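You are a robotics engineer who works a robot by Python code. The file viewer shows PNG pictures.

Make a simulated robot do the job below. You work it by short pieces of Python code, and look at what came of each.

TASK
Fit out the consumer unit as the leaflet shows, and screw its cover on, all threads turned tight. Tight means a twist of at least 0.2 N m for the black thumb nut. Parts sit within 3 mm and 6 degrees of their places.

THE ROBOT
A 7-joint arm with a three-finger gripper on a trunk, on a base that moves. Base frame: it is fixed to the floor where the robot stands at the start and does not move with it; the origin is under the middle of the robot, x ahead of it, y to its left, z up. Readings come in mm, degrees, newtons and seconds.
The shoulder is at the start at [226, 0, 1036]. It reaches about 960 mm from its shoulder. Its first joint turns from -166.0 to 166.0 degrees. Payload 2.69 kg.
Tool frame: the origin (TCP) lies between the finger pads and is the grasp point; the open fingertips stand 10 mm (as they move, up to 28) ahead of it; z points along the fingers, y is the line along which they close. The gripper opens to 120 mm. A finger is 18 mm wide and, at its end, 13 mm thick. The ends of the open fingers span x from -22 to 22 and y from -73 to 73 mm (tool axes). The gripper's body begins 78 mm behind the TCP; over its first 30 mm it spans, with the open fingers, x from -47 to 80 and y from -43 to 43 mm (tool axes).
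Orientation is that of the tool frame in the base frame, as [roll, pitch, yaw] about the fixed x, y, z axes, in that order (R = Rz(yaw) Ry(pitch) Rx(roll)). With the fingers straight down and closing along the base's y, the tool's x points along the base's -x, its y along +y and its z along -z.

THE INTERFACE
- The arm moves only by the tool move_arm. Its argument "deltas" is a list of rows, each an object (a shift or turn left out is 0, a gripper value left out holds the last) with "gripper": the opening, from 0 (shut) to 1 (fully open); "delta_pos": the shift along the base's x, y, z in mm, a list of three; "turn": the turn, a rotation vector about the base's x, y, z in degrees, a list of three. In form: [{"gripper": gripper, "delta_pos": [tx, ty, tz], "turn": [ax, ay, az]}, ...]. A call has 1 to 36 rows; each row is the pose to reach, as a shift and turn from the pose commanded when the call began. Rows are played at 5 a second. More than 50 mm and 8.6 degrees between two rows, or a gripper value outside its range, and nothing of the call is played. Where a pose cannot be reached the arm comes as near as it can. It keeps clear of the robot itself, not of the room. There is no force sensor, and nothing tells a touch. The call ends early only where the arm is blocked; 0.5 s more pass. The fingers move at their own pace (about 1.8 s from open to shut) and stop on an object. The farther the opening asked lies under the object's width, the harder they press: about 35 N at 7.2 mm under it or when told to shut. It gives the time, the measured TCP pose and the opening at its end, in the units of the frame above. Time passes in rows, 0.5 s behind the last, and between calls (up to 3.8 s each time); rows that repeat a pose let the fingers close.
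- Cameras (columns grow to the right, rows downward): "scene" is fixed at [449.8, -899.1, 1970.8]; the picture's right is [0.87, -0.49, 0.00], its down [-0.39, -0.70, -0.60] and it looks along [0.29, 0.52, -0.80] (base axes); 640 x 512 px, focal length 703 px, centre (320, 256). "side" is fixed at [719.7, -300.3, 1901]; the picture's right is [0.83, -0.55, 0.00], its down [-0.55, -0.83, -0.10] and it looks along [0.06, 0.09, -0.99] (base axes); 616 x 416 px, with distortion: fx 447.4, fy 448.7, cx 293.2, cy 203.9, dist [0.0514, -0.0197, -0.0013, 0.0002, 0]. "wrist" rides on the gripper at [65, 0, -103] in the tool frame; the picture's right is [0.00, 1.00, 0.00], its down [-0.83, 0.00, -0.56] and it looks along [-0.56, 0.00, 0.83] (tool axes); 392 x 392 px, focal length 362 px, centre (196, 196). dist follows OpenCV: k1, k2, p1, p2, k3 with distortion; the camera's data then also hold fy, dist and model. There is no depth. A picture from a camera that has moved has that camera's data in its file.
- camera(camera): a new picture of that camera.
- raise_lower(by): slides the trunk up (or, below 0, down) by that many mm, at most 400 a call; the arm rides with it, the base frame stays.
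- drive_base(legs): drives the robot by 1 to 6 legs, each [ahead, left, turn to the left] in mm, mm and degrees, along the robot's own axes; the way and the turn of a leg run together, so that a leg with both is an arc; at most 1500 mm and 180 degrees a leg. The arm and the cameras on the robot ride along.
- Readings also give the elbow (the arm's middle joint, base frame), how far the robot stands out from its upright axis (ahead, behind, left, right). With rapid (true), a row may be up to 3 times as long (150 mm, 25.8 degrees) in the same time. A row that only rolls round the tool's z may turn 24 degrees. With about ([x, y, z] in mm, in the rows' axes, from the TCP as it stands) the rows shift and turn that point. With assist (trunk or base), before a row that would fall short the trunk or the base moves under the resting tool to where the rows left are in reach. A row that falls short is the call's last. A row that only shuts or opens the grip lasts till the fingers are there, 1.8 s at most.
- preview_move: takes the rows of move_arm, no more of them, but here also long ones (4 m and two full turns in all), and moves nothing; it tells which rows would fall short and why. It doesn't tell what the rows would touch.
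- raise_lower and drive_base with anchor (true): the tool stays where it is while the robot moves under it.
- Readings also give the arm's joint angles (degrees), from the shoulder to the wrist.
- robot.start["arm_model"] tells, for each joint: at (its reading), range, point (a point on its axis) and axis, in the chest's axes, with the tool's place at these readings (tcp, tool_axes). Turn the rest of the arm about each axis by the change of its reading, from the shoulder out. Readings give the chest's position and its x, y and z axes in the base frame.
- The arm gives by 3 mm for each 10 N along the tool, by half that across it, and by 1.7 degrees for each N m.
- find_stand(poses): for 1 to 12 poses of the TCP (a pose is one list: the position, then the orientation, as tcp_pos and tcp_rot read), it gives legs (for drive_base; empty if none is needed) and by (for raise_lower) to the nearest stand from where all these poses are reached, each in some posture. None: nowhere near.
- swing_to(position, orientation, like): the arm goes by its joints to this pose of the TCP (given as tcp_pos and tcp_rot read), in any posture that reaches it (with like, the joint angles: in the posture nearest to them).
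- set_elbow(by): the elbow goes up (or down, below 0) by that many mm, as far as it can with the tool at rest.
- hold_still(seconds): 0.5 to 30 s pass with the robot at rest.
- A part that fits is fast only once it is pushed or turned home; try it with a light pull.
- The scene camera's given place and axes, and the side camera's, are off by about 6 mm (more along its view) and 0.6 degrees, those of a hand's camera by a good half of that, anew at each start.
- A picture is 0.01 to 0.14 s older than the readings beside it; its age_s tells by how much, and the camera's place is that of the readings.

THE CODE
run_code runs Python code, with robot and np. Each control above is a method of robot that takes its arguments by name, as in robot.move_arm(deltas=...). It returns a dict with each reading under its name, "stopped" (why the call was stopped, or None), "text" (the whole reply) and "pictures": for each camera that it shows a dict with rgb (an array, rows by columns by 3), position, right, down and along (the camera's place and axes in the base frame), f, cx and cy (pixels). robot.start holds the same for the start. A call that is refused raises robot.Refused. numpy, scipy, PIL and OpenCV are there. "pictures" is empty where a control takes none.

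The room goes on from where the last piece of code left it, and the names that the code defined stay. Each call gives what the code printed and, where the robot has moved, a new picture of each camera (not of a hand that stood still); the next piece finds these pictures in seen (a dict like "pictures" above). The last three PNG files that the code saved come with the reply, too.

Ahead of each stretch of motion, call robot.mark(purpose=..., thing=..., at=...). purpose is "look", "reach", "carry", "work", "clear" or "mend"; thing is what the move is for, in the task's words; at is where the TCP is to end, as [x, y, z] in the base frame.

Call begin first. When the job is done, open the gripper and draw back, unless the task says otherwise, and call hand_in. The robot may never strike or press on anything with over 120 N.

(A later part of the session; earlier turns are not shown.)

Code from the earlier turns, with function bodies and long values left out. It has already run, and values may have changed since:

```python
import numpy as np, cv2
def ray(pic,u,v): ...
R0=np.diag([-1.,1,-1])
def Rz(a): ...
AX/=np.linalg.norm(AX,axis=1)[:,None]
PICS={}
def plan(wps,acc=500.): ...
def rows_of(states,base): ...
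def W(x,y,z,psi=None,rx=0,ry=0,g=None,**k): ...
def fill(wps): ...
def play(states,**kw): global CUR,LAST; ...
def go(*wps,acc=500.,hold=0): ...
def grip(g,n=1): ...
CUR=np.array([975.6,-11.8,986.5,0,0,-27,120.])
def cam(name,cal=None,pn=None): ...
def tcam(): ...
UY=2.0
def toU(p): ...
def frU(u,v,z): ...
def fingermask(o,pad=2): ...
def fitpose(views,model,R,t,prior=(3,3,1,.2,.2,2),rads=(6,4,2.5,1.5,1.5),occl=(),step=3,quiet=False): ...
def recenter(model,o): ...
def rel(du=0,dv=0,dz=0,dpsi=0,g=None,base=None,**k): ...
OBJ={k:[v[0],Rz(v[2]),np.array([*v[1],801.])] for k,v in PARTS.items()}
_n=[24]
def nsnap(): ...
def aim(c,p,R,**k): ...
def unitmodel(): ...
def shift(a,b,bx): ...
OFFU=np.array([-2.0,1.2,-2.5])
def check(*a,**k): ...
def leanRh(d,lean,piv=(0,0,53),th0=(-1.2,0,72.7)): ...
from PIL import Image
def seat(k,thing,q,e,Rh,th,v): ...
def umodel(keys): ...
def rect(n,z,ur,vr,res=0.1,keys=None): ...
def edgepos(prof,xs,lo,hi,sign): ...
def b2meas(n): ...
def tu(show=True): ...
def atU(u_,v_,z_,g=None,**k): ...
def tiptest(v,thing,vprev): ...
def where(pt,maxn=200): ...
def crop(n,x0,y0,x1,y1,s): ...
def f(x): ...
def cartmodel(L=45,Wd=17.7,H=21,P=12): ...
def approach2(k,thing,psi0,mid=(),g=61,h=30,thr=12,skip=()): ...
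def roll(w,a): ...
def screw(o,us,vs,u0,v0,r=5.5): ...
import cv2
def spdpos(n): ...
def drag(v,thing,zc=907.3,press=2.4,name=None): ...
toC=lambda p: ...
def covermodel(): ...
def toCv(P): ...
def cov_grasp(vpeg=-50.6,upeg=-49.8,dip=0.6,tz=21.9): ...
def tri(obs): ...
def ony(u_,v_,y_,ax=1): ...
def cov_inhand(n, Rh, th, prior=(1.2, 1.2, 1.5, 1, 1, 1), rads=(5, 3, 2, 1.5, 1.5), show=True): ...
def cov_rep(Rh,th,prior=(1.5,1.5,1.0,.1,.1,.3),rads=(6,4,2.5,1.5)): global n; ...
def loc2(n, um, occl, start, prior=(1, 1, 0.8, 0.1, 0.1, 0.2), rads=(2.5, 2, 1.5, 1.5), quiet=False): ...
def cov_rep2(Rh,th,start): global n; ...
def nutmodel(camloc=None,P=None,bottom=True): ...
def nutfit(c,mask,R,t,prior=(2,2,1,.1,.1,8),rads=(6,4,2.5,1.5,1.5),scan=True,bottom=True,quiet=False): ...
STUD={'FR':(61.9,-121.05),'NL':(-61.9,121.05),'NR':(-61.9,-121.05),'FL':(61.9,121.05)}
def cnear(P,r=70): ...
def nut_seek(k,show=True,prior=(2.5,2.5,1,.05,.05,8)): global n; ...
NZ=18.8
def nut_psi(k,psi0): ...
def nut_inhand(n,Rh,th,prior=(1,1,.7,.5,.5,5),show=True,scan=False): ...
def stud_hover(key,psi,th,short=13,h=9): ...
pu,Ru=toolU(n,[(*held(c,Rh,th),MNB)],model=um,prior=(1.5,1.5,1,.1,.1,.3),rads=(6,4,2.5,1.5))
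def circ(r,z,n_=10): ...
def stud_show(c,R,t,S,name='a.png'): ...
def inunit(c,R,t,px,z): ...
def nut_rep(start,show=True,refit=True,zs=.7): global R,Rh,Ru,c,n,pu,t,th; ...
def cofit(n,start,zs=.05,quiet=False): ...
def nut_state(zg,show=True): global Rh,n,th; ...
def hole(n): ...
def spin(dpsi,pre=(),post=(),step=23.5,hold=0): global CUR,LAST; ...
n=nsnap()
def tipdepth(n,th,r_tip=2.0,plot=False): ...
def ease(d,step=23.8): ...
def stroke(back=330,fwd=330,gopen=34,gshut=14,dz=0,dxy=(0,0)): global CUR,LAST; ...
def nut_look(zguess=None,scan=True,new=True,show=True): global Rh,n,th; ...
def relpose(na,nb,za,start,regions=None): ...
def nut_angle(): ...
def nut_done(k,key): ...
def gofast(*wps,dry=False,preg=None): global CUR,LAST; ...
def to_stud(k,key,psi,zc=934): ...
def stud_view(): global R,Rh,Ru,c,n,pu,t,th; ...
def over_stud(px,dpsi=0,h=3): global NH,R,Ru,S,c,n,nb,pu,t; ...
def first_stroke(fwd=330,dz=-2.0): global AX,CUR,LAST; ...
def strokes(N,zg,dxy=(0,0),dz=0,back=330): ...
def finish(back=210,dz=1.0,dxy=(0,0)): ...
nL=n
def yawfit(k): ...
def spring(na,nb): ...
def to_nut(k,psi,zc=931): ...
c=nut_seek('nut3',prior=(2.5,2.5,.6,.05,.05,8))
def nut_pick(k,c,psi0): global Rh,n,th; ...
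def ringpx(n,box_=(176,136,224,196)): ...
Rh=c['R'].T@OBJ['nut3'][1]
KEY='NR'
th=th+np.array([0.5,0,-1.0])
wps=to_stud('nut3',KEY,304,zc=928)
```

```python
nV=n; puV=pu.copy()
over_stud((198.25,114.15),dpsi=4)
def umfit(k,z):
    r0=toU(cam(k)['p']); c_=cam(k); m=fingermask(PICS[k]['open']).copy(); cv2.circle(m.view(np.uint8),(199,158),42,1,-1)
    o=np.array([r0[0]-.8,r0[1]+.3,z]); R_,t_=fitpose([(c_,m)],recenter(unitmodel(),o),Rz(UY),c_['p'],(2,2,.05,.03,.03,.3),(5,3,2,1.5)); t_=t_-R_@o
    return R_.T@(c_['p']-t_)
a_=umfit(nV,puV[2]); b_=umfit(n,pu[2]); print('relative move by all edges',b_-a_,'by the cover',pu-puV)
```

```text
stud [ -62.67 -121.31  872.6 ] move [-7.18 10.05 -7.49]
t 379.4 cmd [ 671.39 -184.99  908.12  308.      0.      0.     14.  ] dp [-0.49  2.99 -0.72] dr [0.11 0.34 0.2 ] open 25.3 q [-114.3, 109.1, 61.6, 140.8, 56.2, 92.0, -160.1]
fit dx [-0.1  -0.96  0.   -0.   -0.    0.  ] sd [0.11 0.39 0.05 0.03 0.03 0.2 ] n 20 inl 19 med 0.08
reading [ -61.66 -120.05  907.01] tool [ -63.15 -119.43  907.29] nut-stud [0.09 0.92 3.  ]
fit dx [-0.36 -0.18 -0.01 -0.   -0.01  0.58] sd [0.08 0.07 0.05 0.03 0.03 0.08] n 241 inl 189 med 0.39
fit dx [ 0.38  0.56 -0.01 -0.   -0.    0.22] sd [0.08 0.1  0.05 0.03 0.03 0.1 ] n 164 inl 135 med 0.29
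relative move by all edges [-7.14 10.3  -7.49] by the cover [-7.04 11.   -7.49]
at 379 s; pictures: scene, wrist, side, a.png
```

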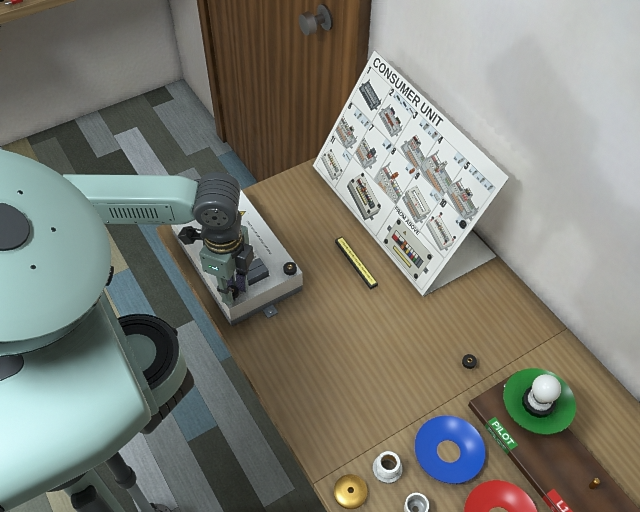

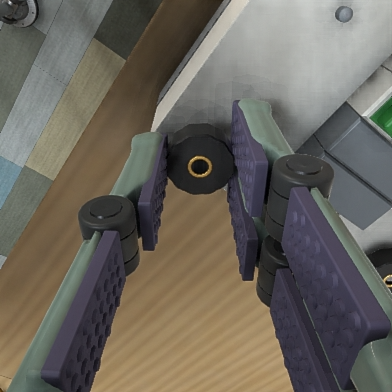

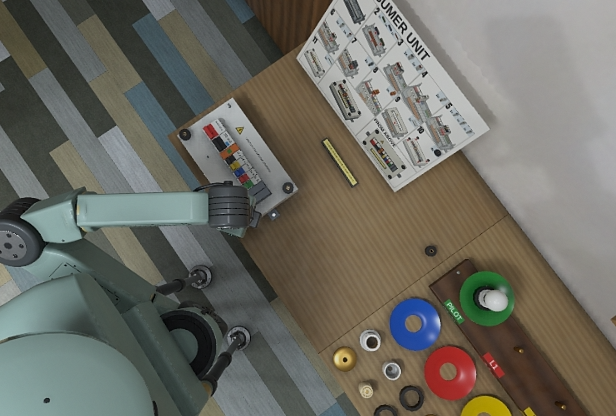

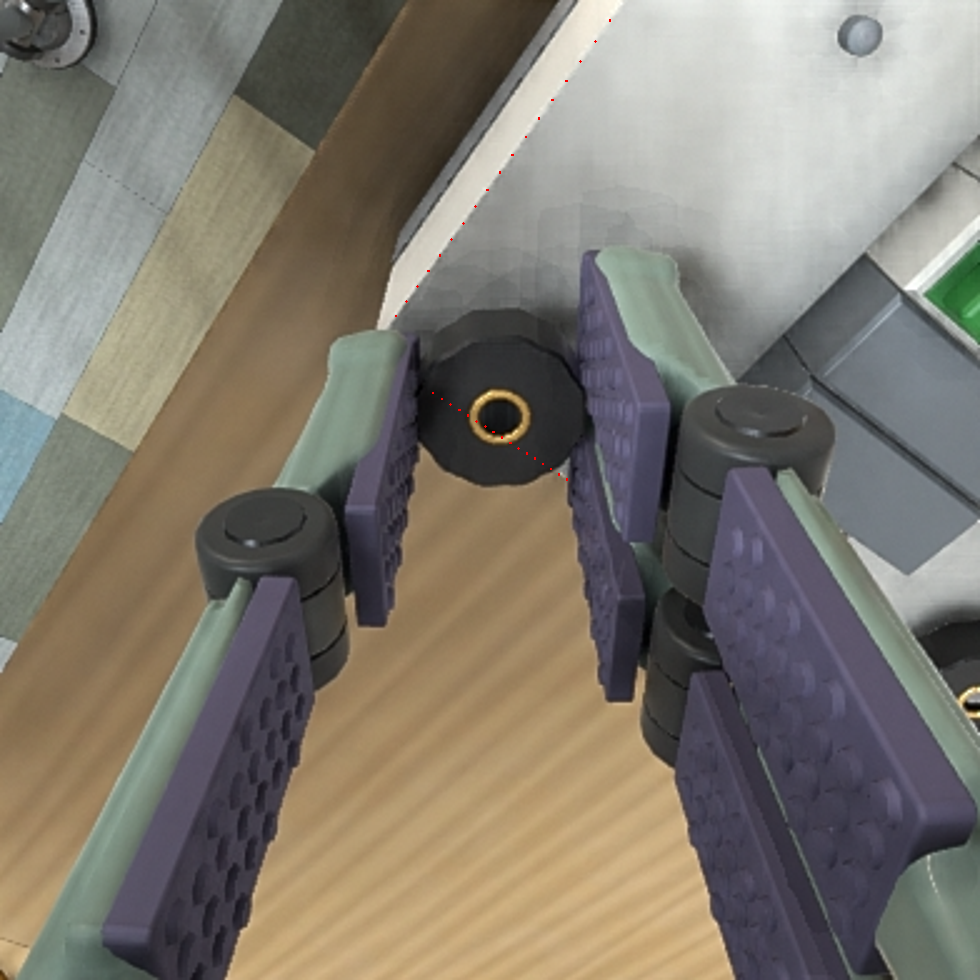

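```python
go(rel(-0.05,-0.7,-1.5,v=12,b=.7),rel(-0.05,-0.7,-12.5,v=22))
d0=nut_look(19.3,scan=False)
```

```text
t 380.5 cmd [ 671.36 -185.69  895.62  308.      0.      0.     14.  ] dp [-2.26  2.09  0.78] dr [0.11 0.34 0.2 ] open 25.3 q [-114.1, 108.8, 63.3, 141.7, 57.6, 90.9, -160.4]
nut in hand [-1.18 -0.05 19.22] angle -47.8 open 25.3
reading [ -62.26 -121.14  897.25]
tip depth 5.95 [15. 14. 17. 16. 16. 15. 15. 14. 14. 15. 15. 13. 15. 19. 37. 52. 54. 54. 53. 50. 49. 52.]
at 380 s; pictures: scene, wrist, side, a.png
```

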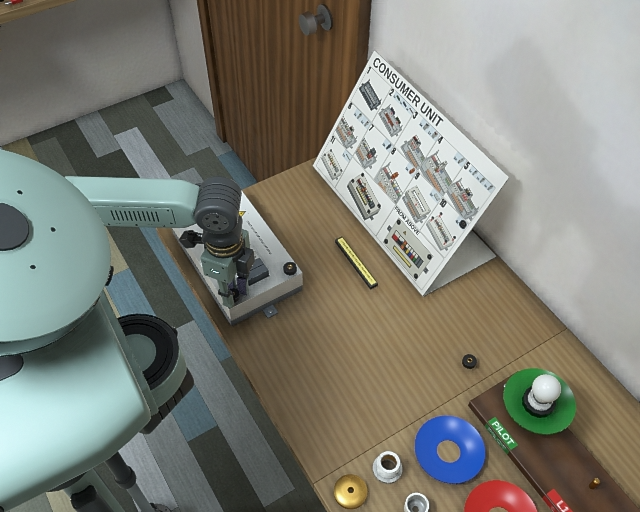

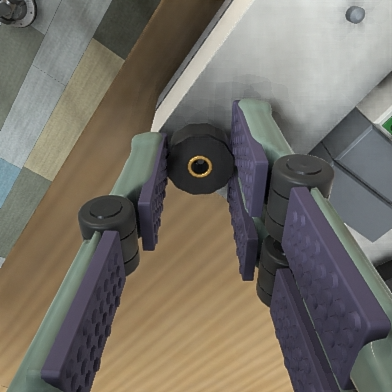

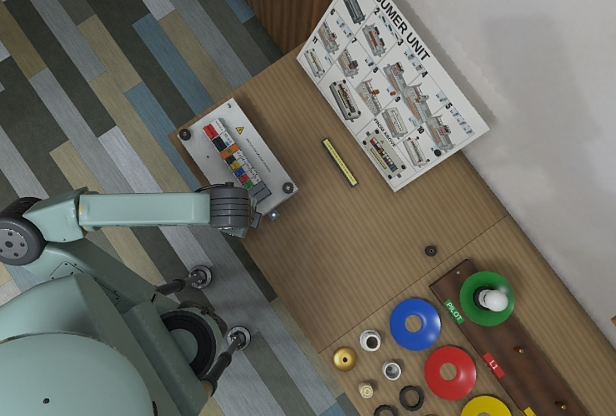

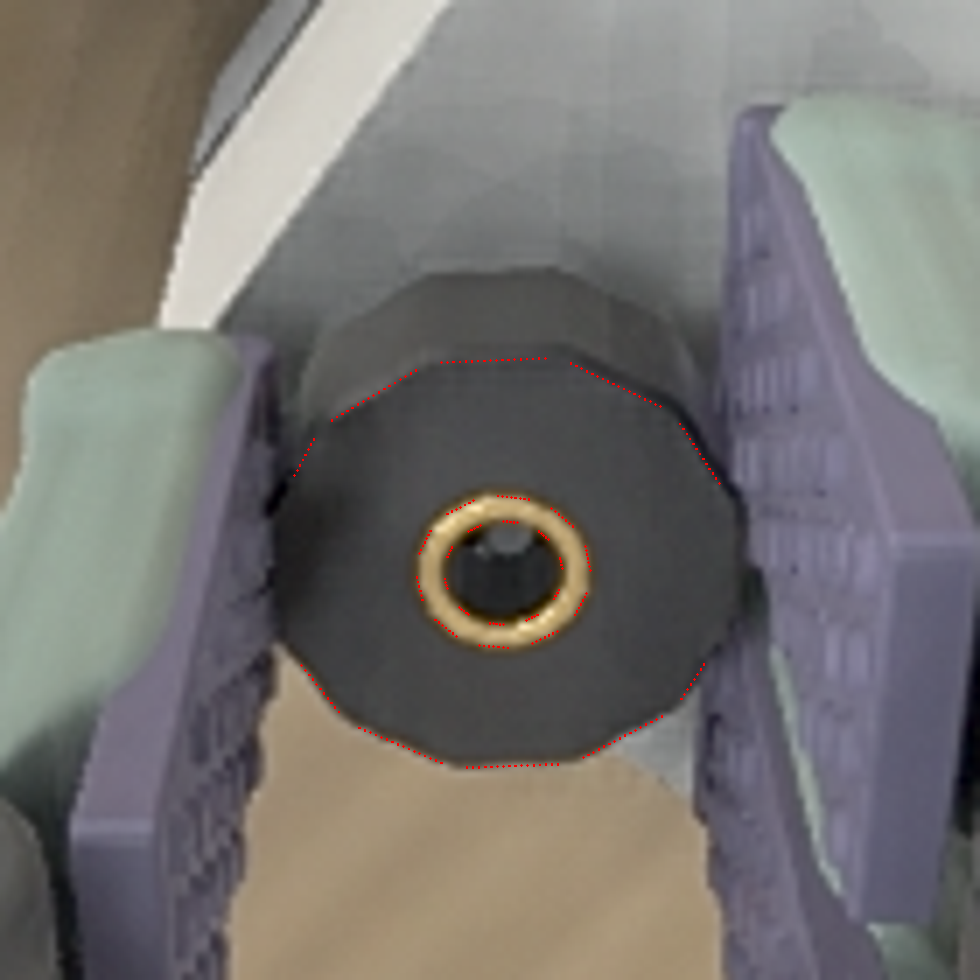

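```python
rows=[{'gripper':14/120,'delta_pos':[0.,0.,-1.],'turn':[0.,0.,float(-x)]} for x in np.linspace(15,330,22)]
r=robot.preview_move(deltas=rows); print(r['text'])
assert 'every row is in reach' in r['text']
robot.mark(purpose='work',thing='black thumb nut',at=[float(x) for x in frU(*STUD[KEY],893)])
first_stroke(dz=-1.0); nut_look(19,scan=False)
```

```text
every row is in reach
t 384.0 cmd [ 671.02 -186.19  894.62  -22.      0.      0.     14.  ] dp [-0.72  2.79  1.38] dr [ 0.09 -0.04  0.1 ] open 24.7 q [-107.2, 95.5, 60.0, 142.1, 62.3, 103.3, 162.2]
nut in hand [-1.43  0.01 19.21] angle -47.1 open 24.7
reading [ -62.38 -121.19  896.93]
tip depth 4.80 [ 9. 14. 16. 16. 15. 15. 14. 14. 14. 13. 16. 25. 47. 57. 59. 59. 58. 59. 53. 43. 44. 54.]
at 384 s; pictures: scene, wrist, side, a.png
```

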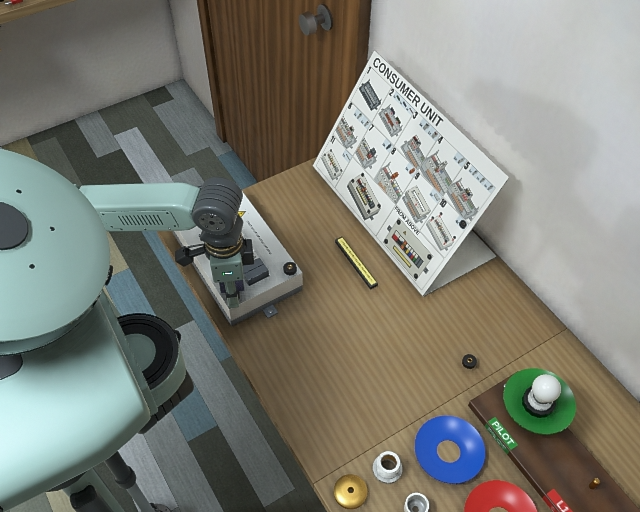

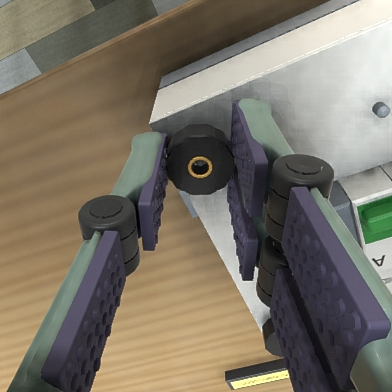

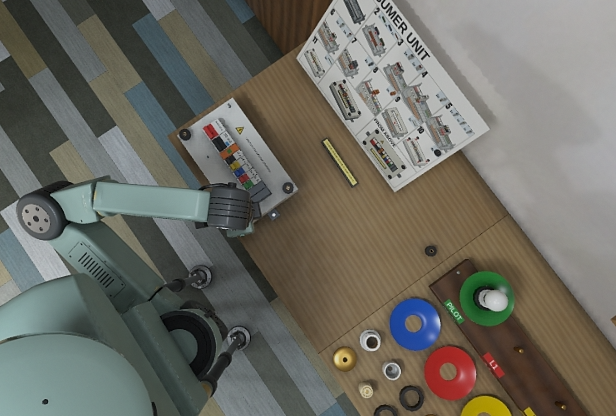

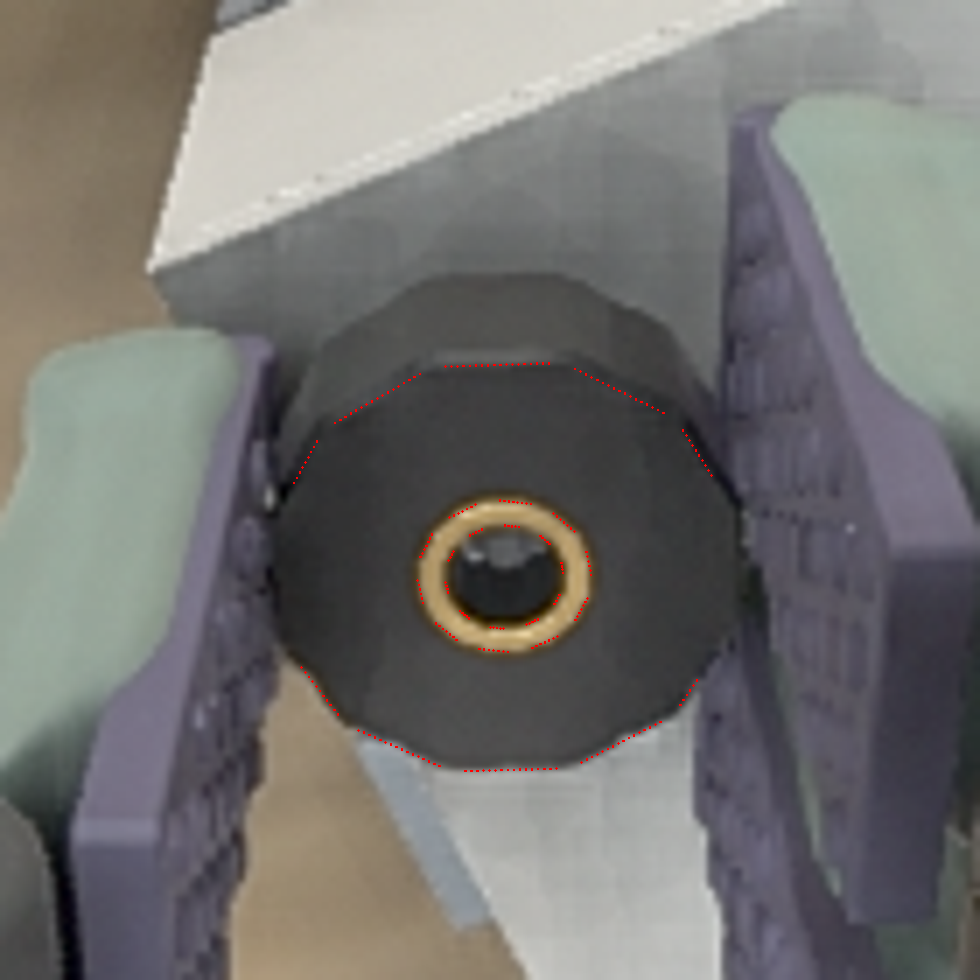

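```python
D_,dxy=strokes(3,17,dxy=tuple(AX-CUR[:2]),dz=0.8); print(D_,dxy)
```

```text
t 392.2 cmd [ 672.13 -186.58  895.42  -22.      0.      0.     14.  ] dp [-1.93  1.98 -1.82] dr [ 0.19 -0.07  0.1 ] open 25.2 q [-107.4, 96.5, 60.2, 142.0, 62.1, 102.5, 162.5]
nut in hand [ 0.   -0.19 17.1 ] angle -77.0 open 25.2
reading [ -61.09 -122.44  893.13]
tip depth 4.20 [13. 13. 15. 14. 14. 13. 13. 12. 11. 21. 36. 59. 68. 65. 69. 72. 72. 70. 66. 68. 67. 62.]
t 400.3 cmd [ 672.13 -186.58  895.42  -22.      0.      0.     14.  ] dp [-1.43  1.78 -2.02] dr [-0.04 -0.09  0.4 ] open 25.2 q [-107.4, 96.0, 60.7, 142.2, 62.6, 102.4, 162.0]
nut in hand [ 0.62 -0.16 17.75] angle -107.3 open 25.2
reading [ -61.1  -121.75  892.93]
tip depth 3.25 [11. 10. 13. 12. 11. 11. 10. 19. 34. 54. 65. 63. 62. 62. 65. 68. 70. 68. 66. 68. 69. 71.]
t 408.4 cmd [ 672.13 -186.58  895.42  -22.      0.      0.     14.  ] dp [-2.33  1.98 -1.52] dr [ 0.19 -0.08 -0.1 ] open 25.2 q [-107.2, 95.5, 60.3, 142.3, 62.8, 103.1, 162.3]
nut in hand [-0.35 -0.07 19.23] angle -108.8 open 25.2
reading [ -61.87 -121.68  893.71]
tip depth 1.95 [ 13.  14.  16.  14.  18.  39.  74. 111. 108. 105. 102. 105. 109. 111. 110. 107. 109. 110. 108. 108. 107. 104.]
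[np.float64(4.200000000000005), np.float64(3.2500000000000036), np.float64(1.9500000000000028)] (0, 0)
at 408 s; pictures: scene, wrist, side, a.png
```

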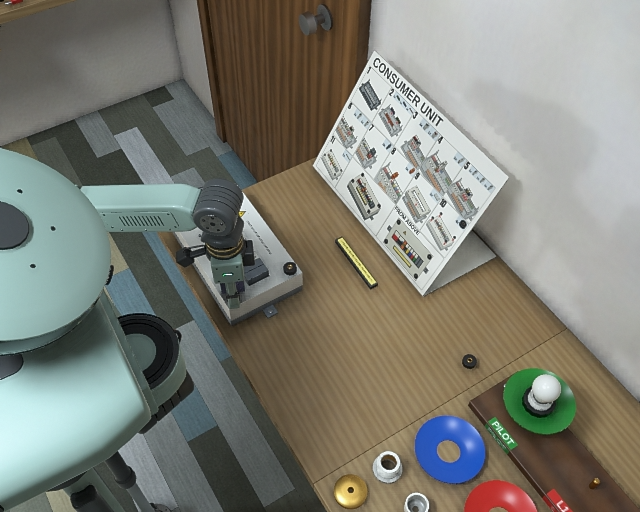

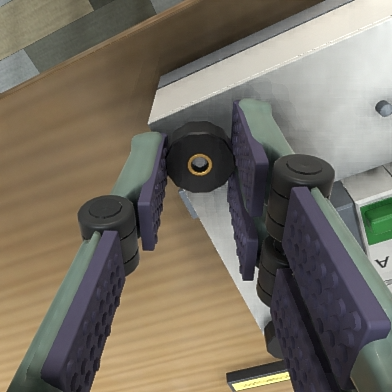

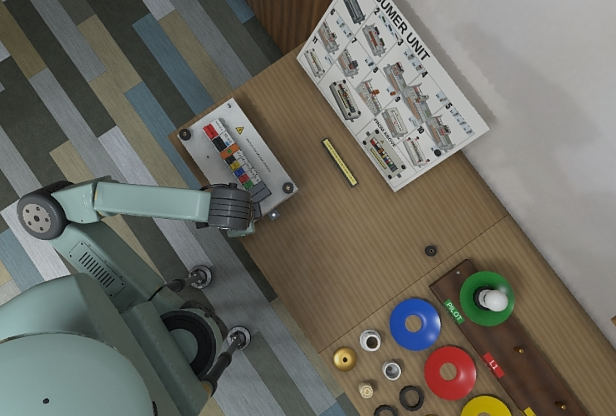

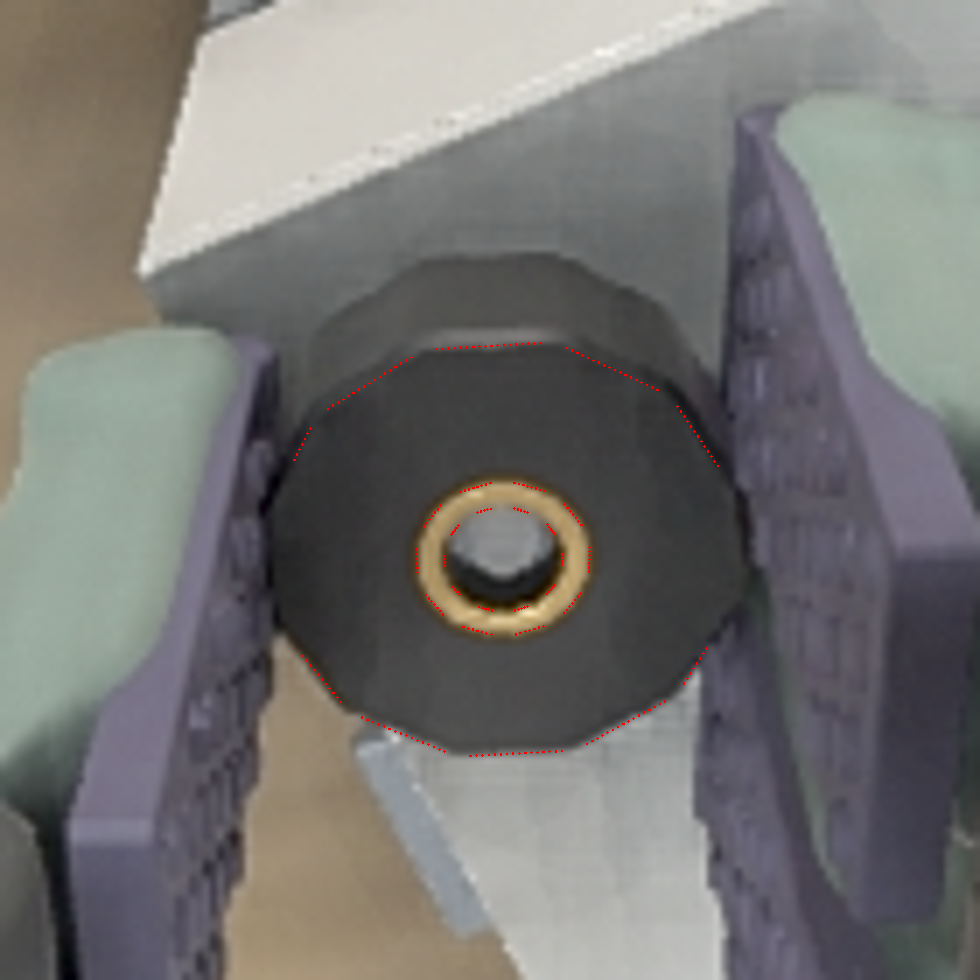

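```python
stroke(240,228); d0=nut_look(th[2]+.5)
```

```text
t 415.0 cmd [ 672.13 -186.58  895.42  -10.      0.      0.     14.  ] dp [-3.23  3.68 -2.22] dr [-0.05  0.31  0.8 ] open 24.8 q [-107.6, 96.9, 60.4, 141.8, 61.7, 102.4, 150.0]
nut in hand [-1.73  0.06 19.39] angle -136.9 open 24.8
reading [ -62.96 -120.66  892.99]
tip depth 1.80 [ 10.  11.  11.  10.  21.  51.  88. 113. 106. 105. 105. 104. 103. 103. 103. 103. 102. 103. 104. 100.  95.  89.]
at 415 s; pictures: scene, wrist, side, a.png
```

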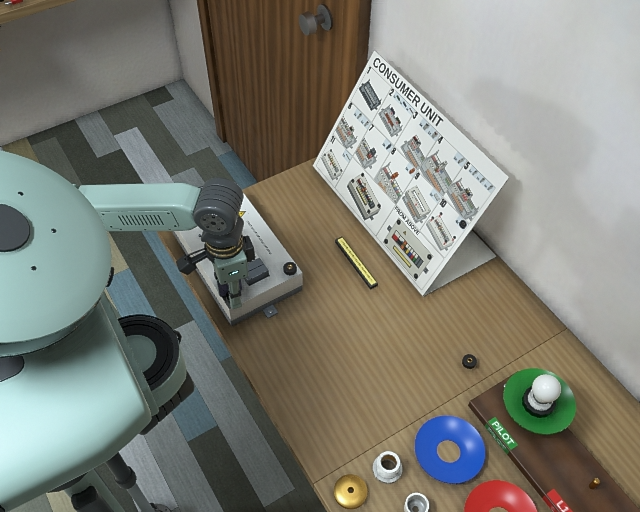

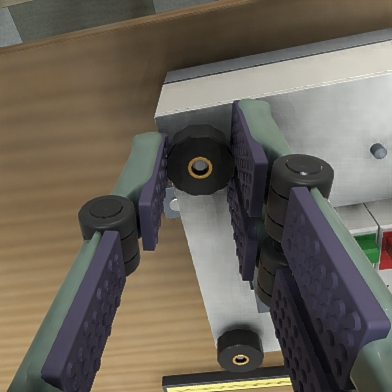

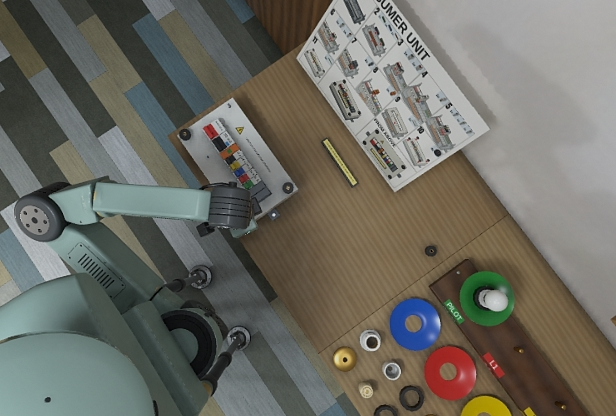

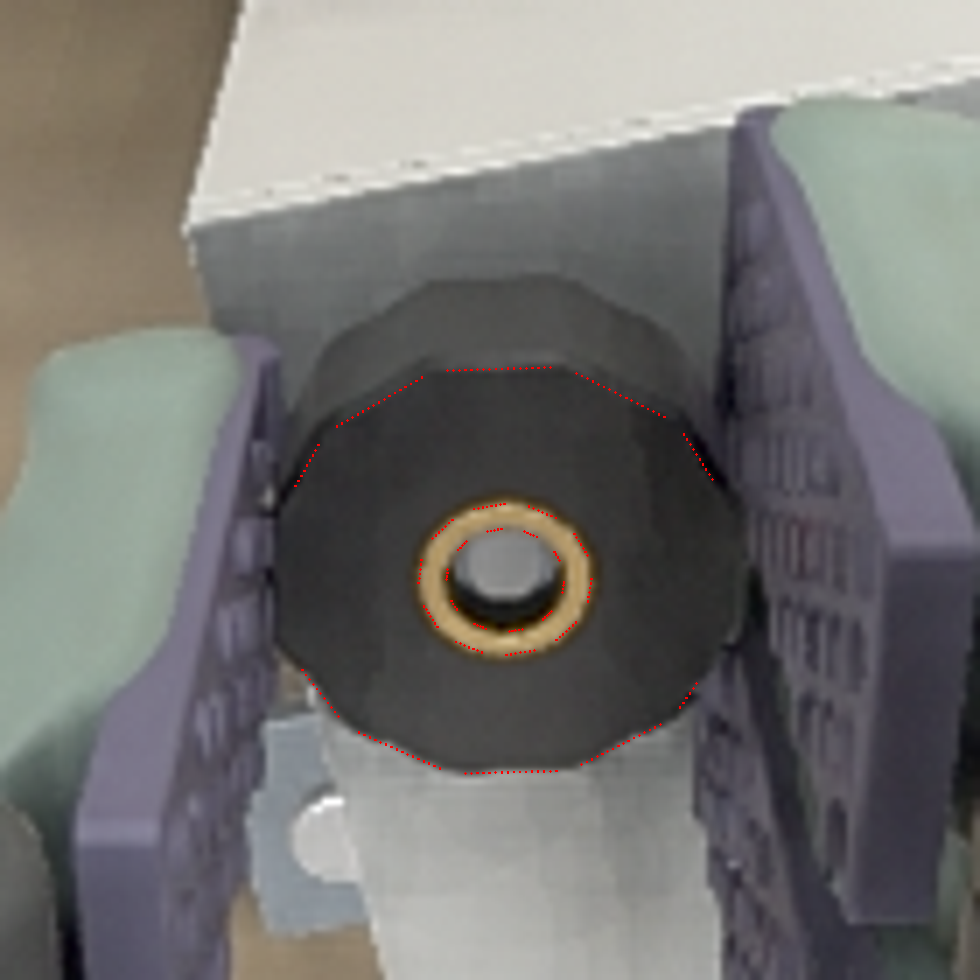

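```python
a0=nut_angle(); spin(-15); d1=nut_look(th[2]); print('nut turned %.1f of 15'%(-((nut_angle()-a0+20)%30-20)))
nL=n; grip(36); nU=nsnap(); print(yawfit(nL),yawfit(nU)); spring(nL,nU)
```

```text
t 415.5 cmd [ 672.13 -186.58  895.42  -25.      0.      0.     14.  ] dp [-3.43  3.68 -2.22] dr [0.03 0.31 1.  ] open 24.8 q [-106.1, 94.3, 59.0, 141.7, 62.0, 105.2, 163.5]
nut in hand [-1.68  0.03 19.17] angle -138.3 open 24.8
reading [ -63.16 -120.39  892.9 ]
tip depth 1.40 [ 12.  15.  13.  18.  31.  74. 107. 133. 127. 123. 122. 120. 118. 114. 114. 116. 112. 109. 109. 103.  92.  89.]
nut turned 13.4 of 15
t 416.1 cmd [ 672.13 -186.58  895.42  -25.      0.      0.     36.  ] dp [-1.13  2.08 -0.52] dr [-0.01  0.22  0.2 ] open 35.5 q [-105.8, 94.4, 58.9, 141.5, 61.9, 105.4, 164.1]
(np.float64(-25.736047469551696), array([ -63.34, -120.73,  892.91])) (np.float64(-26.699737748119638), array([ -61.21, -121.  ,  894.95]))
n 1972 rel [ 0.97 -1.09  0.85  0.37 -0.08 -0.75  1.1  -7.93] rms 3.5 -> twist 0.44 Nm
at 416 s; pictures: scene, wrist, side, a.png
```

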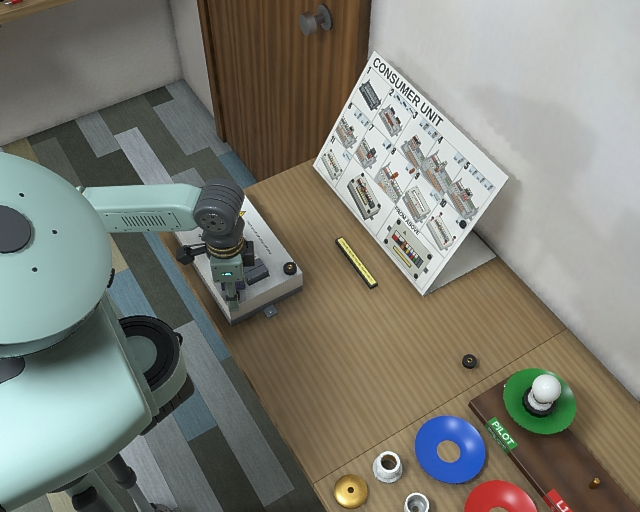

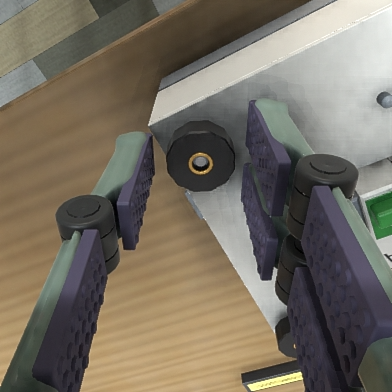

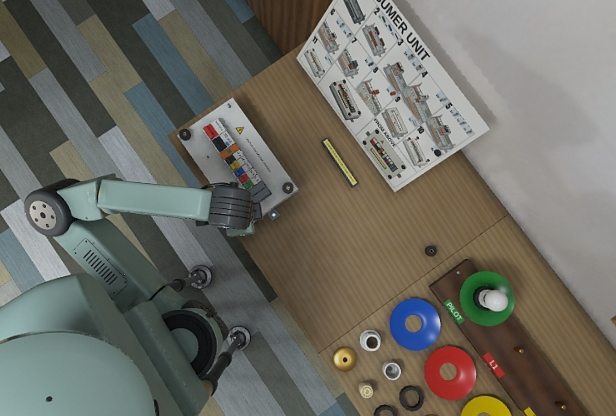

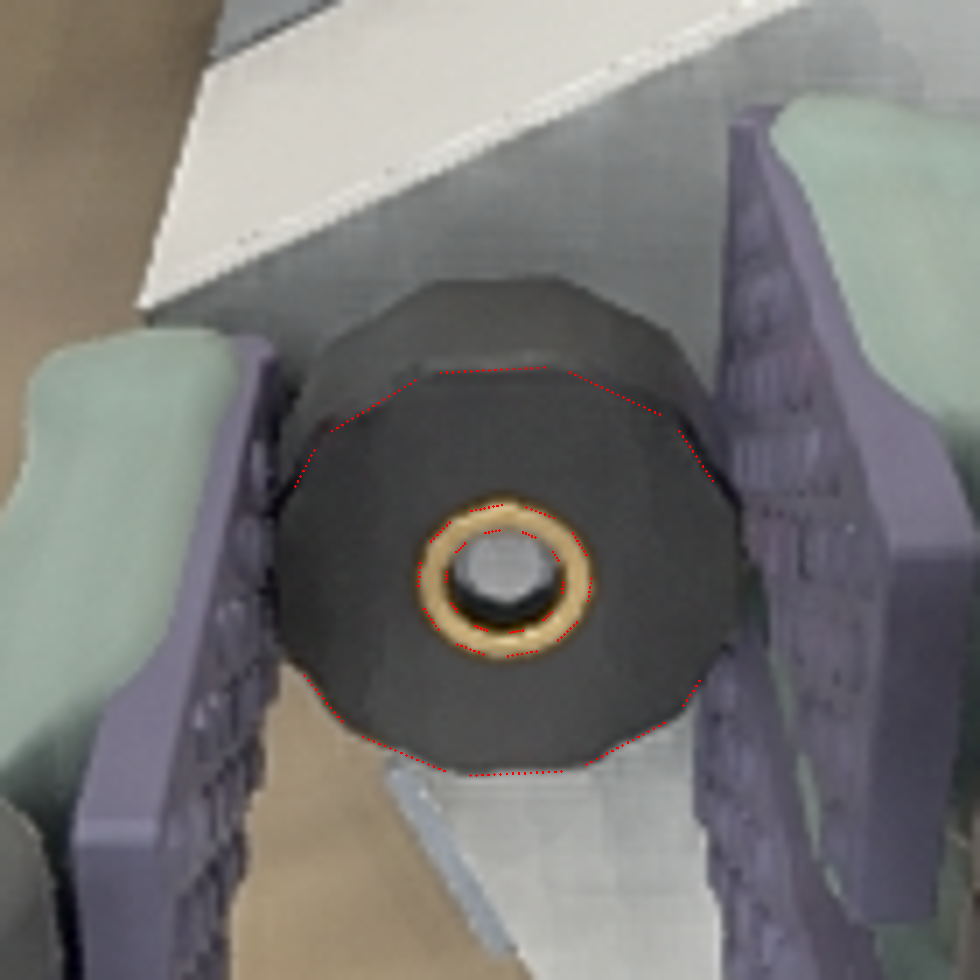

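```python
def polar_angle(k,zg):
    """nut's polygon phase in the hand and in the world, from its outline"""
    u_,v_,_=ringpx(k); ct=tcam(); o,d=ray(ct,u_,v_); t0=o+d*(zg-o[2])/d[2]
    ct['rgb']=PICS[k]['rgb']; m_=fingermask(PICS[k]['open'],0)
    R_,t_,mm=nutfit(ct,m_,np.diag([1.,-1,-1]),t0,prior=(1,1,1.5,.2,.2,15),rads=(4,3,2,1.5,1.5),scan=True,bottom=True,quiet=True)
    a=np.degrees(np.arctan2(R_[1,0],R_[0,0]))%30; Rw=cam(k)['R']@R_
    return round(a,1),round(np.degrees(np.arctan2(Rw[1,0],Rw[0,0]))%30,1),t_.round(1)
N=_n[0]
for k in range(N-3,N+1): print('w%d'%k,PICS['w%d'%k]['cmd'][3].round(0),PICS['w%d'%k]['open'],polar_angle('w%d'%k,19.5))
for k in (188,189,190,191): print('w%d'%k,PICS['w%d'%k]['cmd'][3].round(0),PICS['w%d'%k]['open'],polar_angle('w%d'%k,19.5))
for k in (176,177,178): print('w%d'%k,PICS['w%d'%k]['cmd'][3].round(0),PICS['w%d'%k]['open'],polar_angle('w%d'%k,19.5))
Image.fromarray(np.concatenate([(255*(crop('w%d'%k,155,112,245,202,5)/255.)**.6).astype(np.uint8) for k in range(N-2,N+1)],1)).save('a.png')
```

```text
w201 -22.0 25.2 (np.float64(11.6), np.float64(26.4), array([-0.5, -0.1, 19.4]))
w202 -10.0 24.8 (np.float64(12.7), np.float64(8.2), array([-1.8,  0.1, 19.5]))
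w203 -25.0 24.8 (np.float64(12.3), np.float64(23.8), array([-1.9,  0.1, 19.5]))
w204 -25.0 35.5 (np.float64(11.5), np.float64(23.9), array([-0.4,  0.2, 20.1]))
w188 18.0 25.1 (np.float64(15.2), np.float64(3.4), array([ 0.2, -0.2, 18.1]))
w189 29.0 24.8 (np.float64(12.3), np.float64(17.7), array([-1.7,  0.1, 19.4]))
w190 18.0 24.8 (np.float64(12.5), np.float64(6.8), array([-1.7,  0.1, 19.5]))
w191 18.0 35.7 (np.float64(12.4), np.float64(6.1), array([ 0.4,  0.9, 19.6]))
w176 -18.0 25.0 (np.float64(13.3), np.float64(29.0), array([-0.4, -0.1, 18.8]))
w177 -18.0 25.0 (np.float64(9.1), np.float64(4.1), array([-2.2,  0.2, 20.3]))
w178 -28.0 25.0 (np.float64(2.2), np.float64(0.6), array([-1.8,  0.2, 20.1]))
at 416 s; pictures: a.png
```

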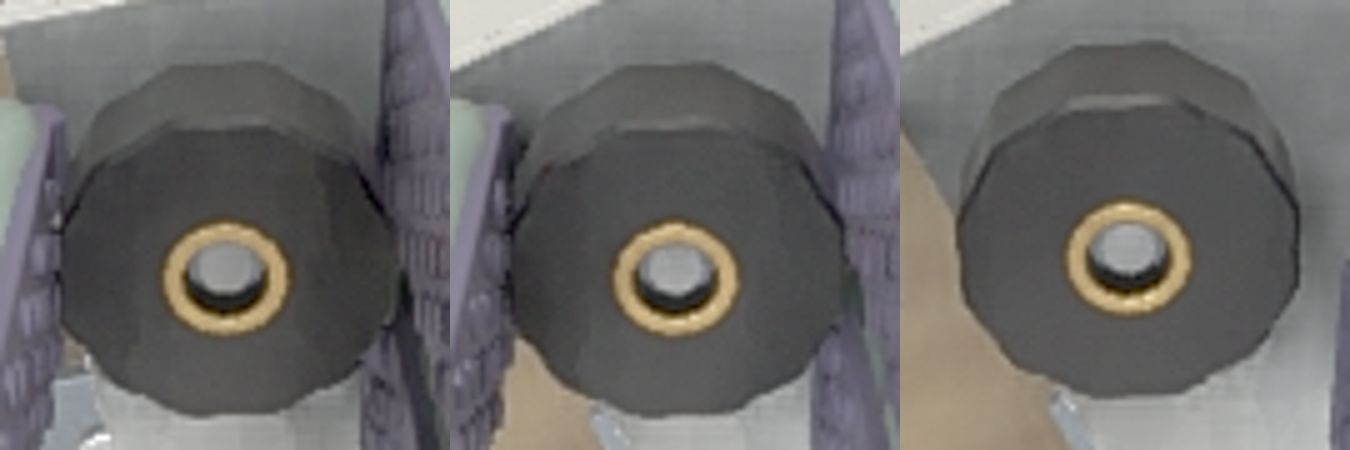

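```python
nut_done('nut3','NR')
wps=to_nut('nut4',165,zc=922)
check(*wps,skip=('table','nut3','unit'),thr=40,need=3)
print(robot.preview_move(deltas=rows_of(plan(fill(wps))[::2],CUR))['text'])
robot.mark(purpose='reach',thing='black thumb nut',at=[float(OBJ['nut4'][2][0]),float(OBJ['nut4'][2][1]),832.0])
gofast(*wps)
c=nut_seek('nut4',prior=(3,3,.4,.05,.05,8))
```

```text
clearance {'lamp': (21.7, [1004.0, -492.0, 855.0]), 'green': (27.2, [672.0, -187.0, 895.0]), 'blank1': (3.9, [672.0, -187.0, 895.0]), 'blank2': (14.5, [672.0, -187.0, 895.0]), 'cover': (7.5, [672.0, -187.0, 895.0]), 'nut4': (15.3, [1004.0, -492.0, 855.0])}
would fall short: row 13, 14 (row 13: joint 7 at its end (1 is at the shoulder); short by 11.0 mm and 147.0 degrees; another posture of the arm reaches the last pose; with assist the robot looks for a place from which the rows are in reach)
13 rows, max step 45 mm 19.3 deg
t 419.1 cmd [1003.9  -491.66  855.3   165.      0.      0.     38.  ] dp [-0.1   3.06 -0.7 ] dr [-0.22 -0.05  0.1 ] open 37.4 q [-28.1, 110.2, 95.1, 85.6, 69.3, 86.6, -41.1]
nut fit score 0.50 [1002.32 -490.77  813.08]
yaw 6.444128843886662 in tool [-0.75  2.95 39.9 ]
at 419 s; pictures: scene, wrist, side, a.png
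```

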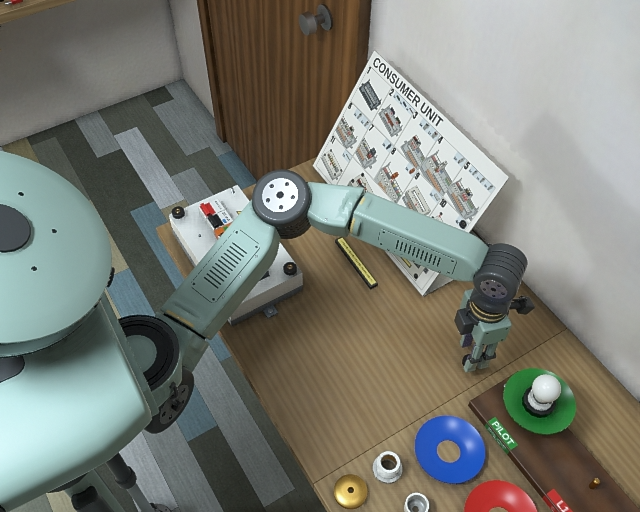

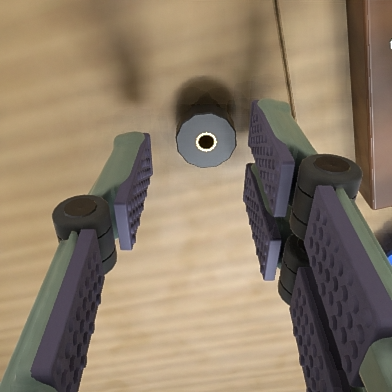

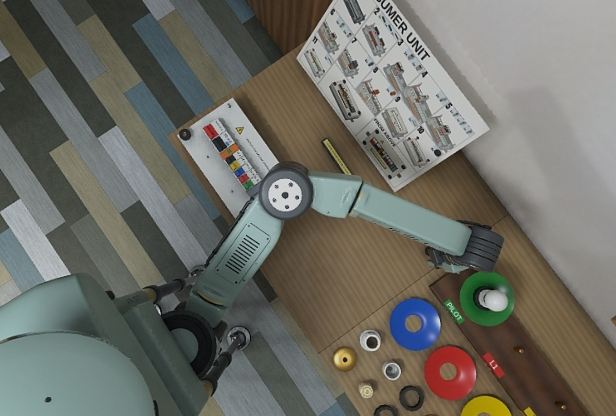

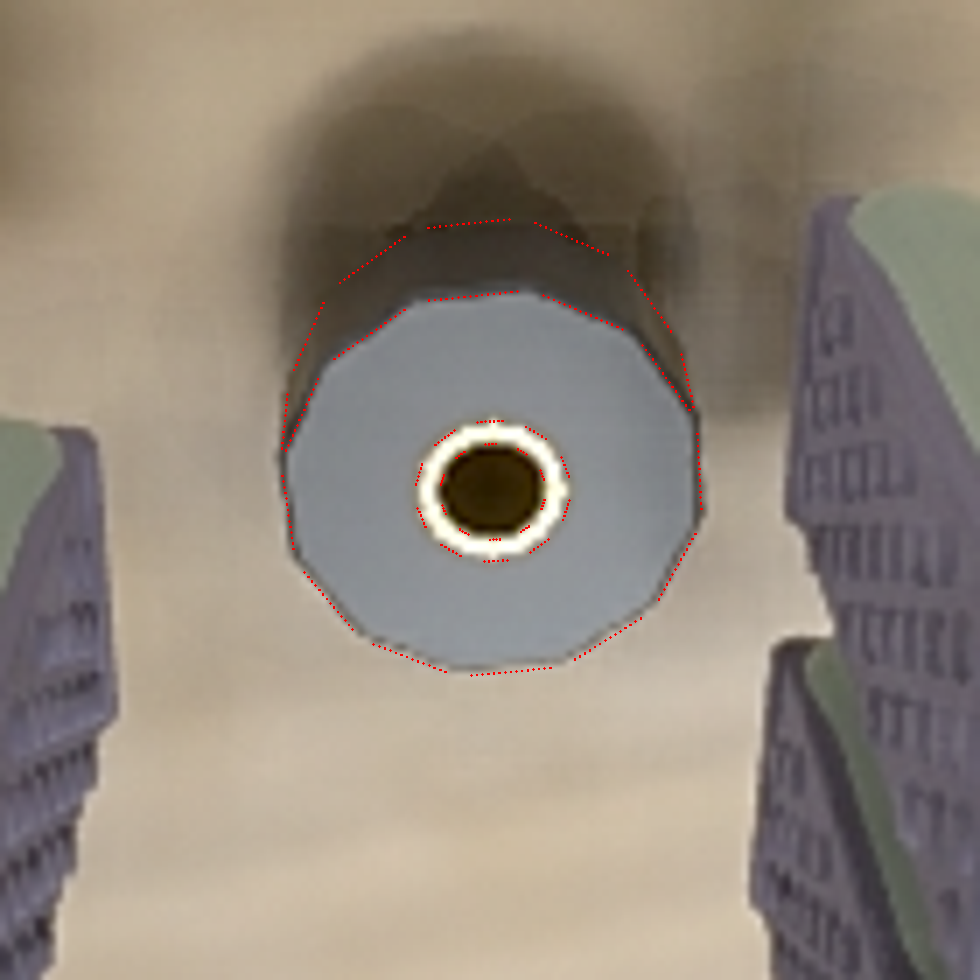

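```python
nut_pick('nut4',c,171)
```

```text
clearance {'nut4': (1.4, [1002.0, -494.0, 834.0])}
t 420.1 cmd [1002.48 -494.43  834.2   171.19    0.      0.     37.  ] dp [-2.58  2.53 -0.7 ] dr [-0.21 -0.07  0.51] open 37.4 q [-28.1, 109.5, 96.9, 87.2, 70.1, 84.3, -48.6]
nut fit score 0.50 [1000.97 -490.73  813.3 ]
yaw 6.905695132867808 in tool [ 1.14 -0.72 20.36]
t 421.1 cmd [1002.48 -494.43  834.2   171.19    0.      0.     14.  ] dp [-2.68  2.63 -0.6 ] dr [-0.21 -0.07  0.51] open 25.0 q [-28.1, 109.5, 96.8, 87.3, 70.1, 84.3, -48.6]
nut in hand [ 1.28 -0.25 20.26] angle -15.0 open 25.0
reading [ 256.61 -439.9   833.76]
tip depth 6.95 [19. 18. 20. 19. 17. 16. 15. 14. 14. 14. 13. 12. 12. 13. 13. 14. 15. 16. 17. 16. 14. 25.]
at 421 s; pictures: scene, wrist, side, a.png
```

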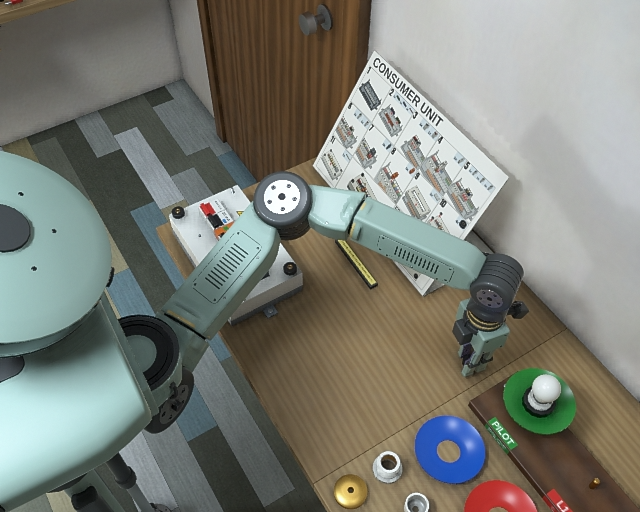

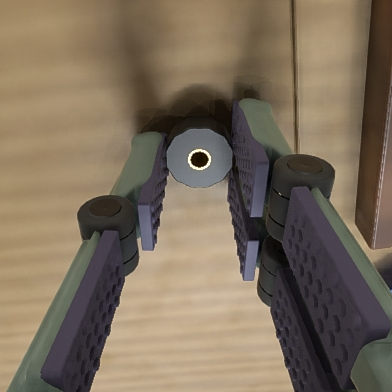

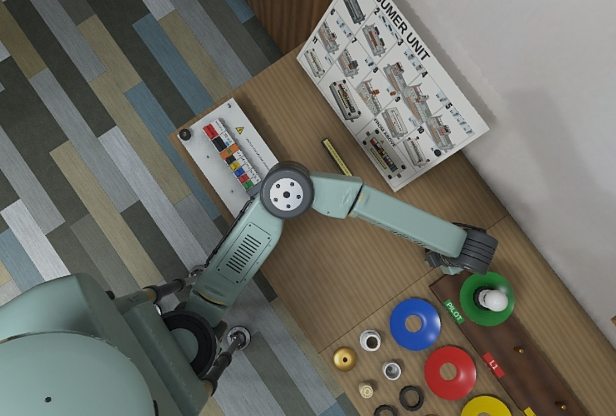

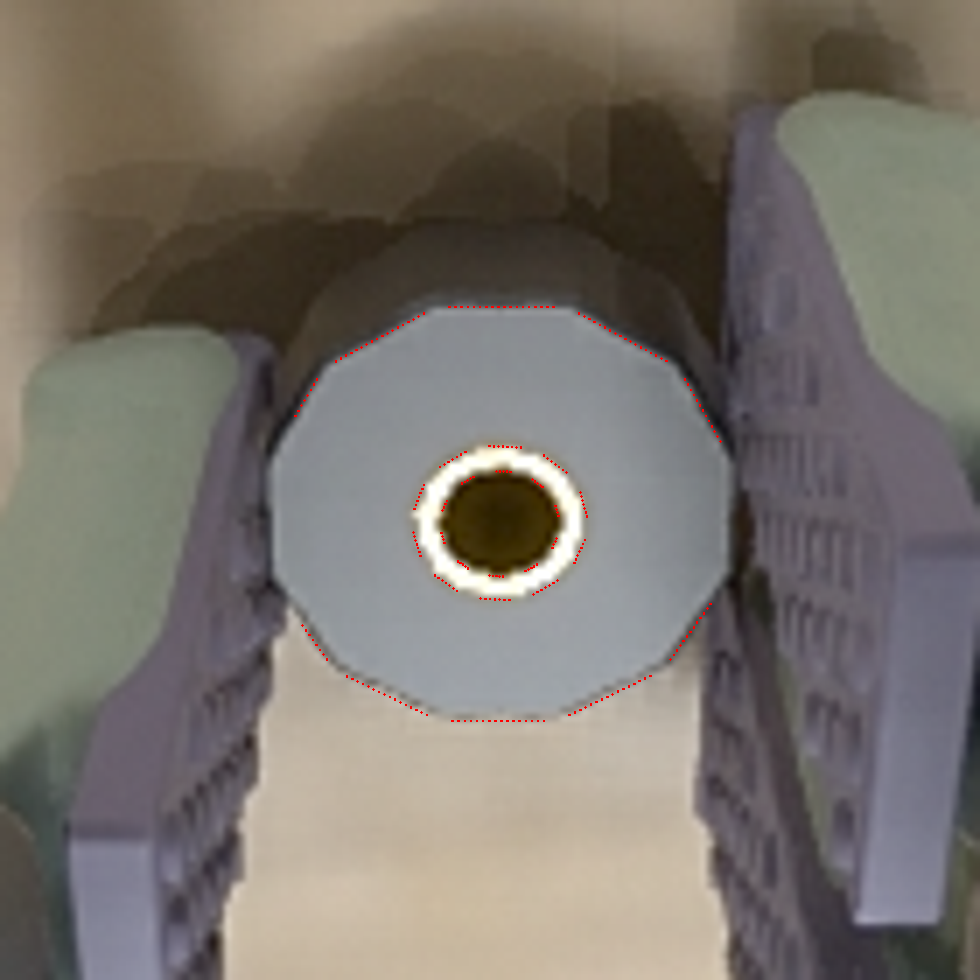

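```python
KEY='FL'; wps=to_stud('nut4',KEY,324,zc=928)
check(*wps,skip=('table','nut4'),heldp=(OBJ['nut4'][0],Rh,th),o=25,thr=60)
r=robot.preview_move(deltas=rows_of(plan(fill(wps))[::2],CUR)); print(r['text']); assert 'every row' in r['text']
robot.mark(purpose='carry',thing='black thumb nut',at=[float(x) for x in frU(*STUD[KEY],898)])
gofast(*wps)
stud_view()
```

```text
clearance {'unit': (8.9, [799.0, 53.0, 917.0]), 'lamp': (27.0, [1002.0, -494.0, 834.0]), 'nut1': (52.4, [874.0, -149.0, 928.0]), 'cover': (23.2, [799.0, 53.0, 917.0]), 'black': (57.2, [826.0, -19.0, 928.0]), 'nbar': (59.3, [799.0, 53.0, 917.0]), 'spd': (53.8, [821.0, -5.0, 928.0]), 'cart': (52.4, [818.0, 2.0, 928.0]), 'rcd': (40.1, [801.0, 48.0, 920.0]), 'main': (32.3, [799.0, 53.0, 917.0])}
every row is in reach
16 rows, max step 45 mm 11.9 deg
t 424.7 cmd [799.14  53.24 916.66 324.     0.     0.    14.  ] dp [-0.34 -0.84 -2.56] dr [-0.1  0.2  0.1] open 25.0 q [-98.6, 110.7, 83.9, 93.3, 68.9, 94.8, -140.9]
nut in hand [ 0.95 -0.28 21.06] angle -15.7 open 25.0
reading [ 74.52 111.32 914.44]
fit dx [ 0.64 -0.8   0.   -0.   -0.    0.06] sd [0.28 0.08 0.05 0.03 0.03 0.12] n 34 inl 34 med 0.03
tool [ 73.92 112.14 914.45]
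crop origin 177 77 model tip [199.29 105.33]
at 425 s; pictures: scene, wrist, side, b.png, a.png
```

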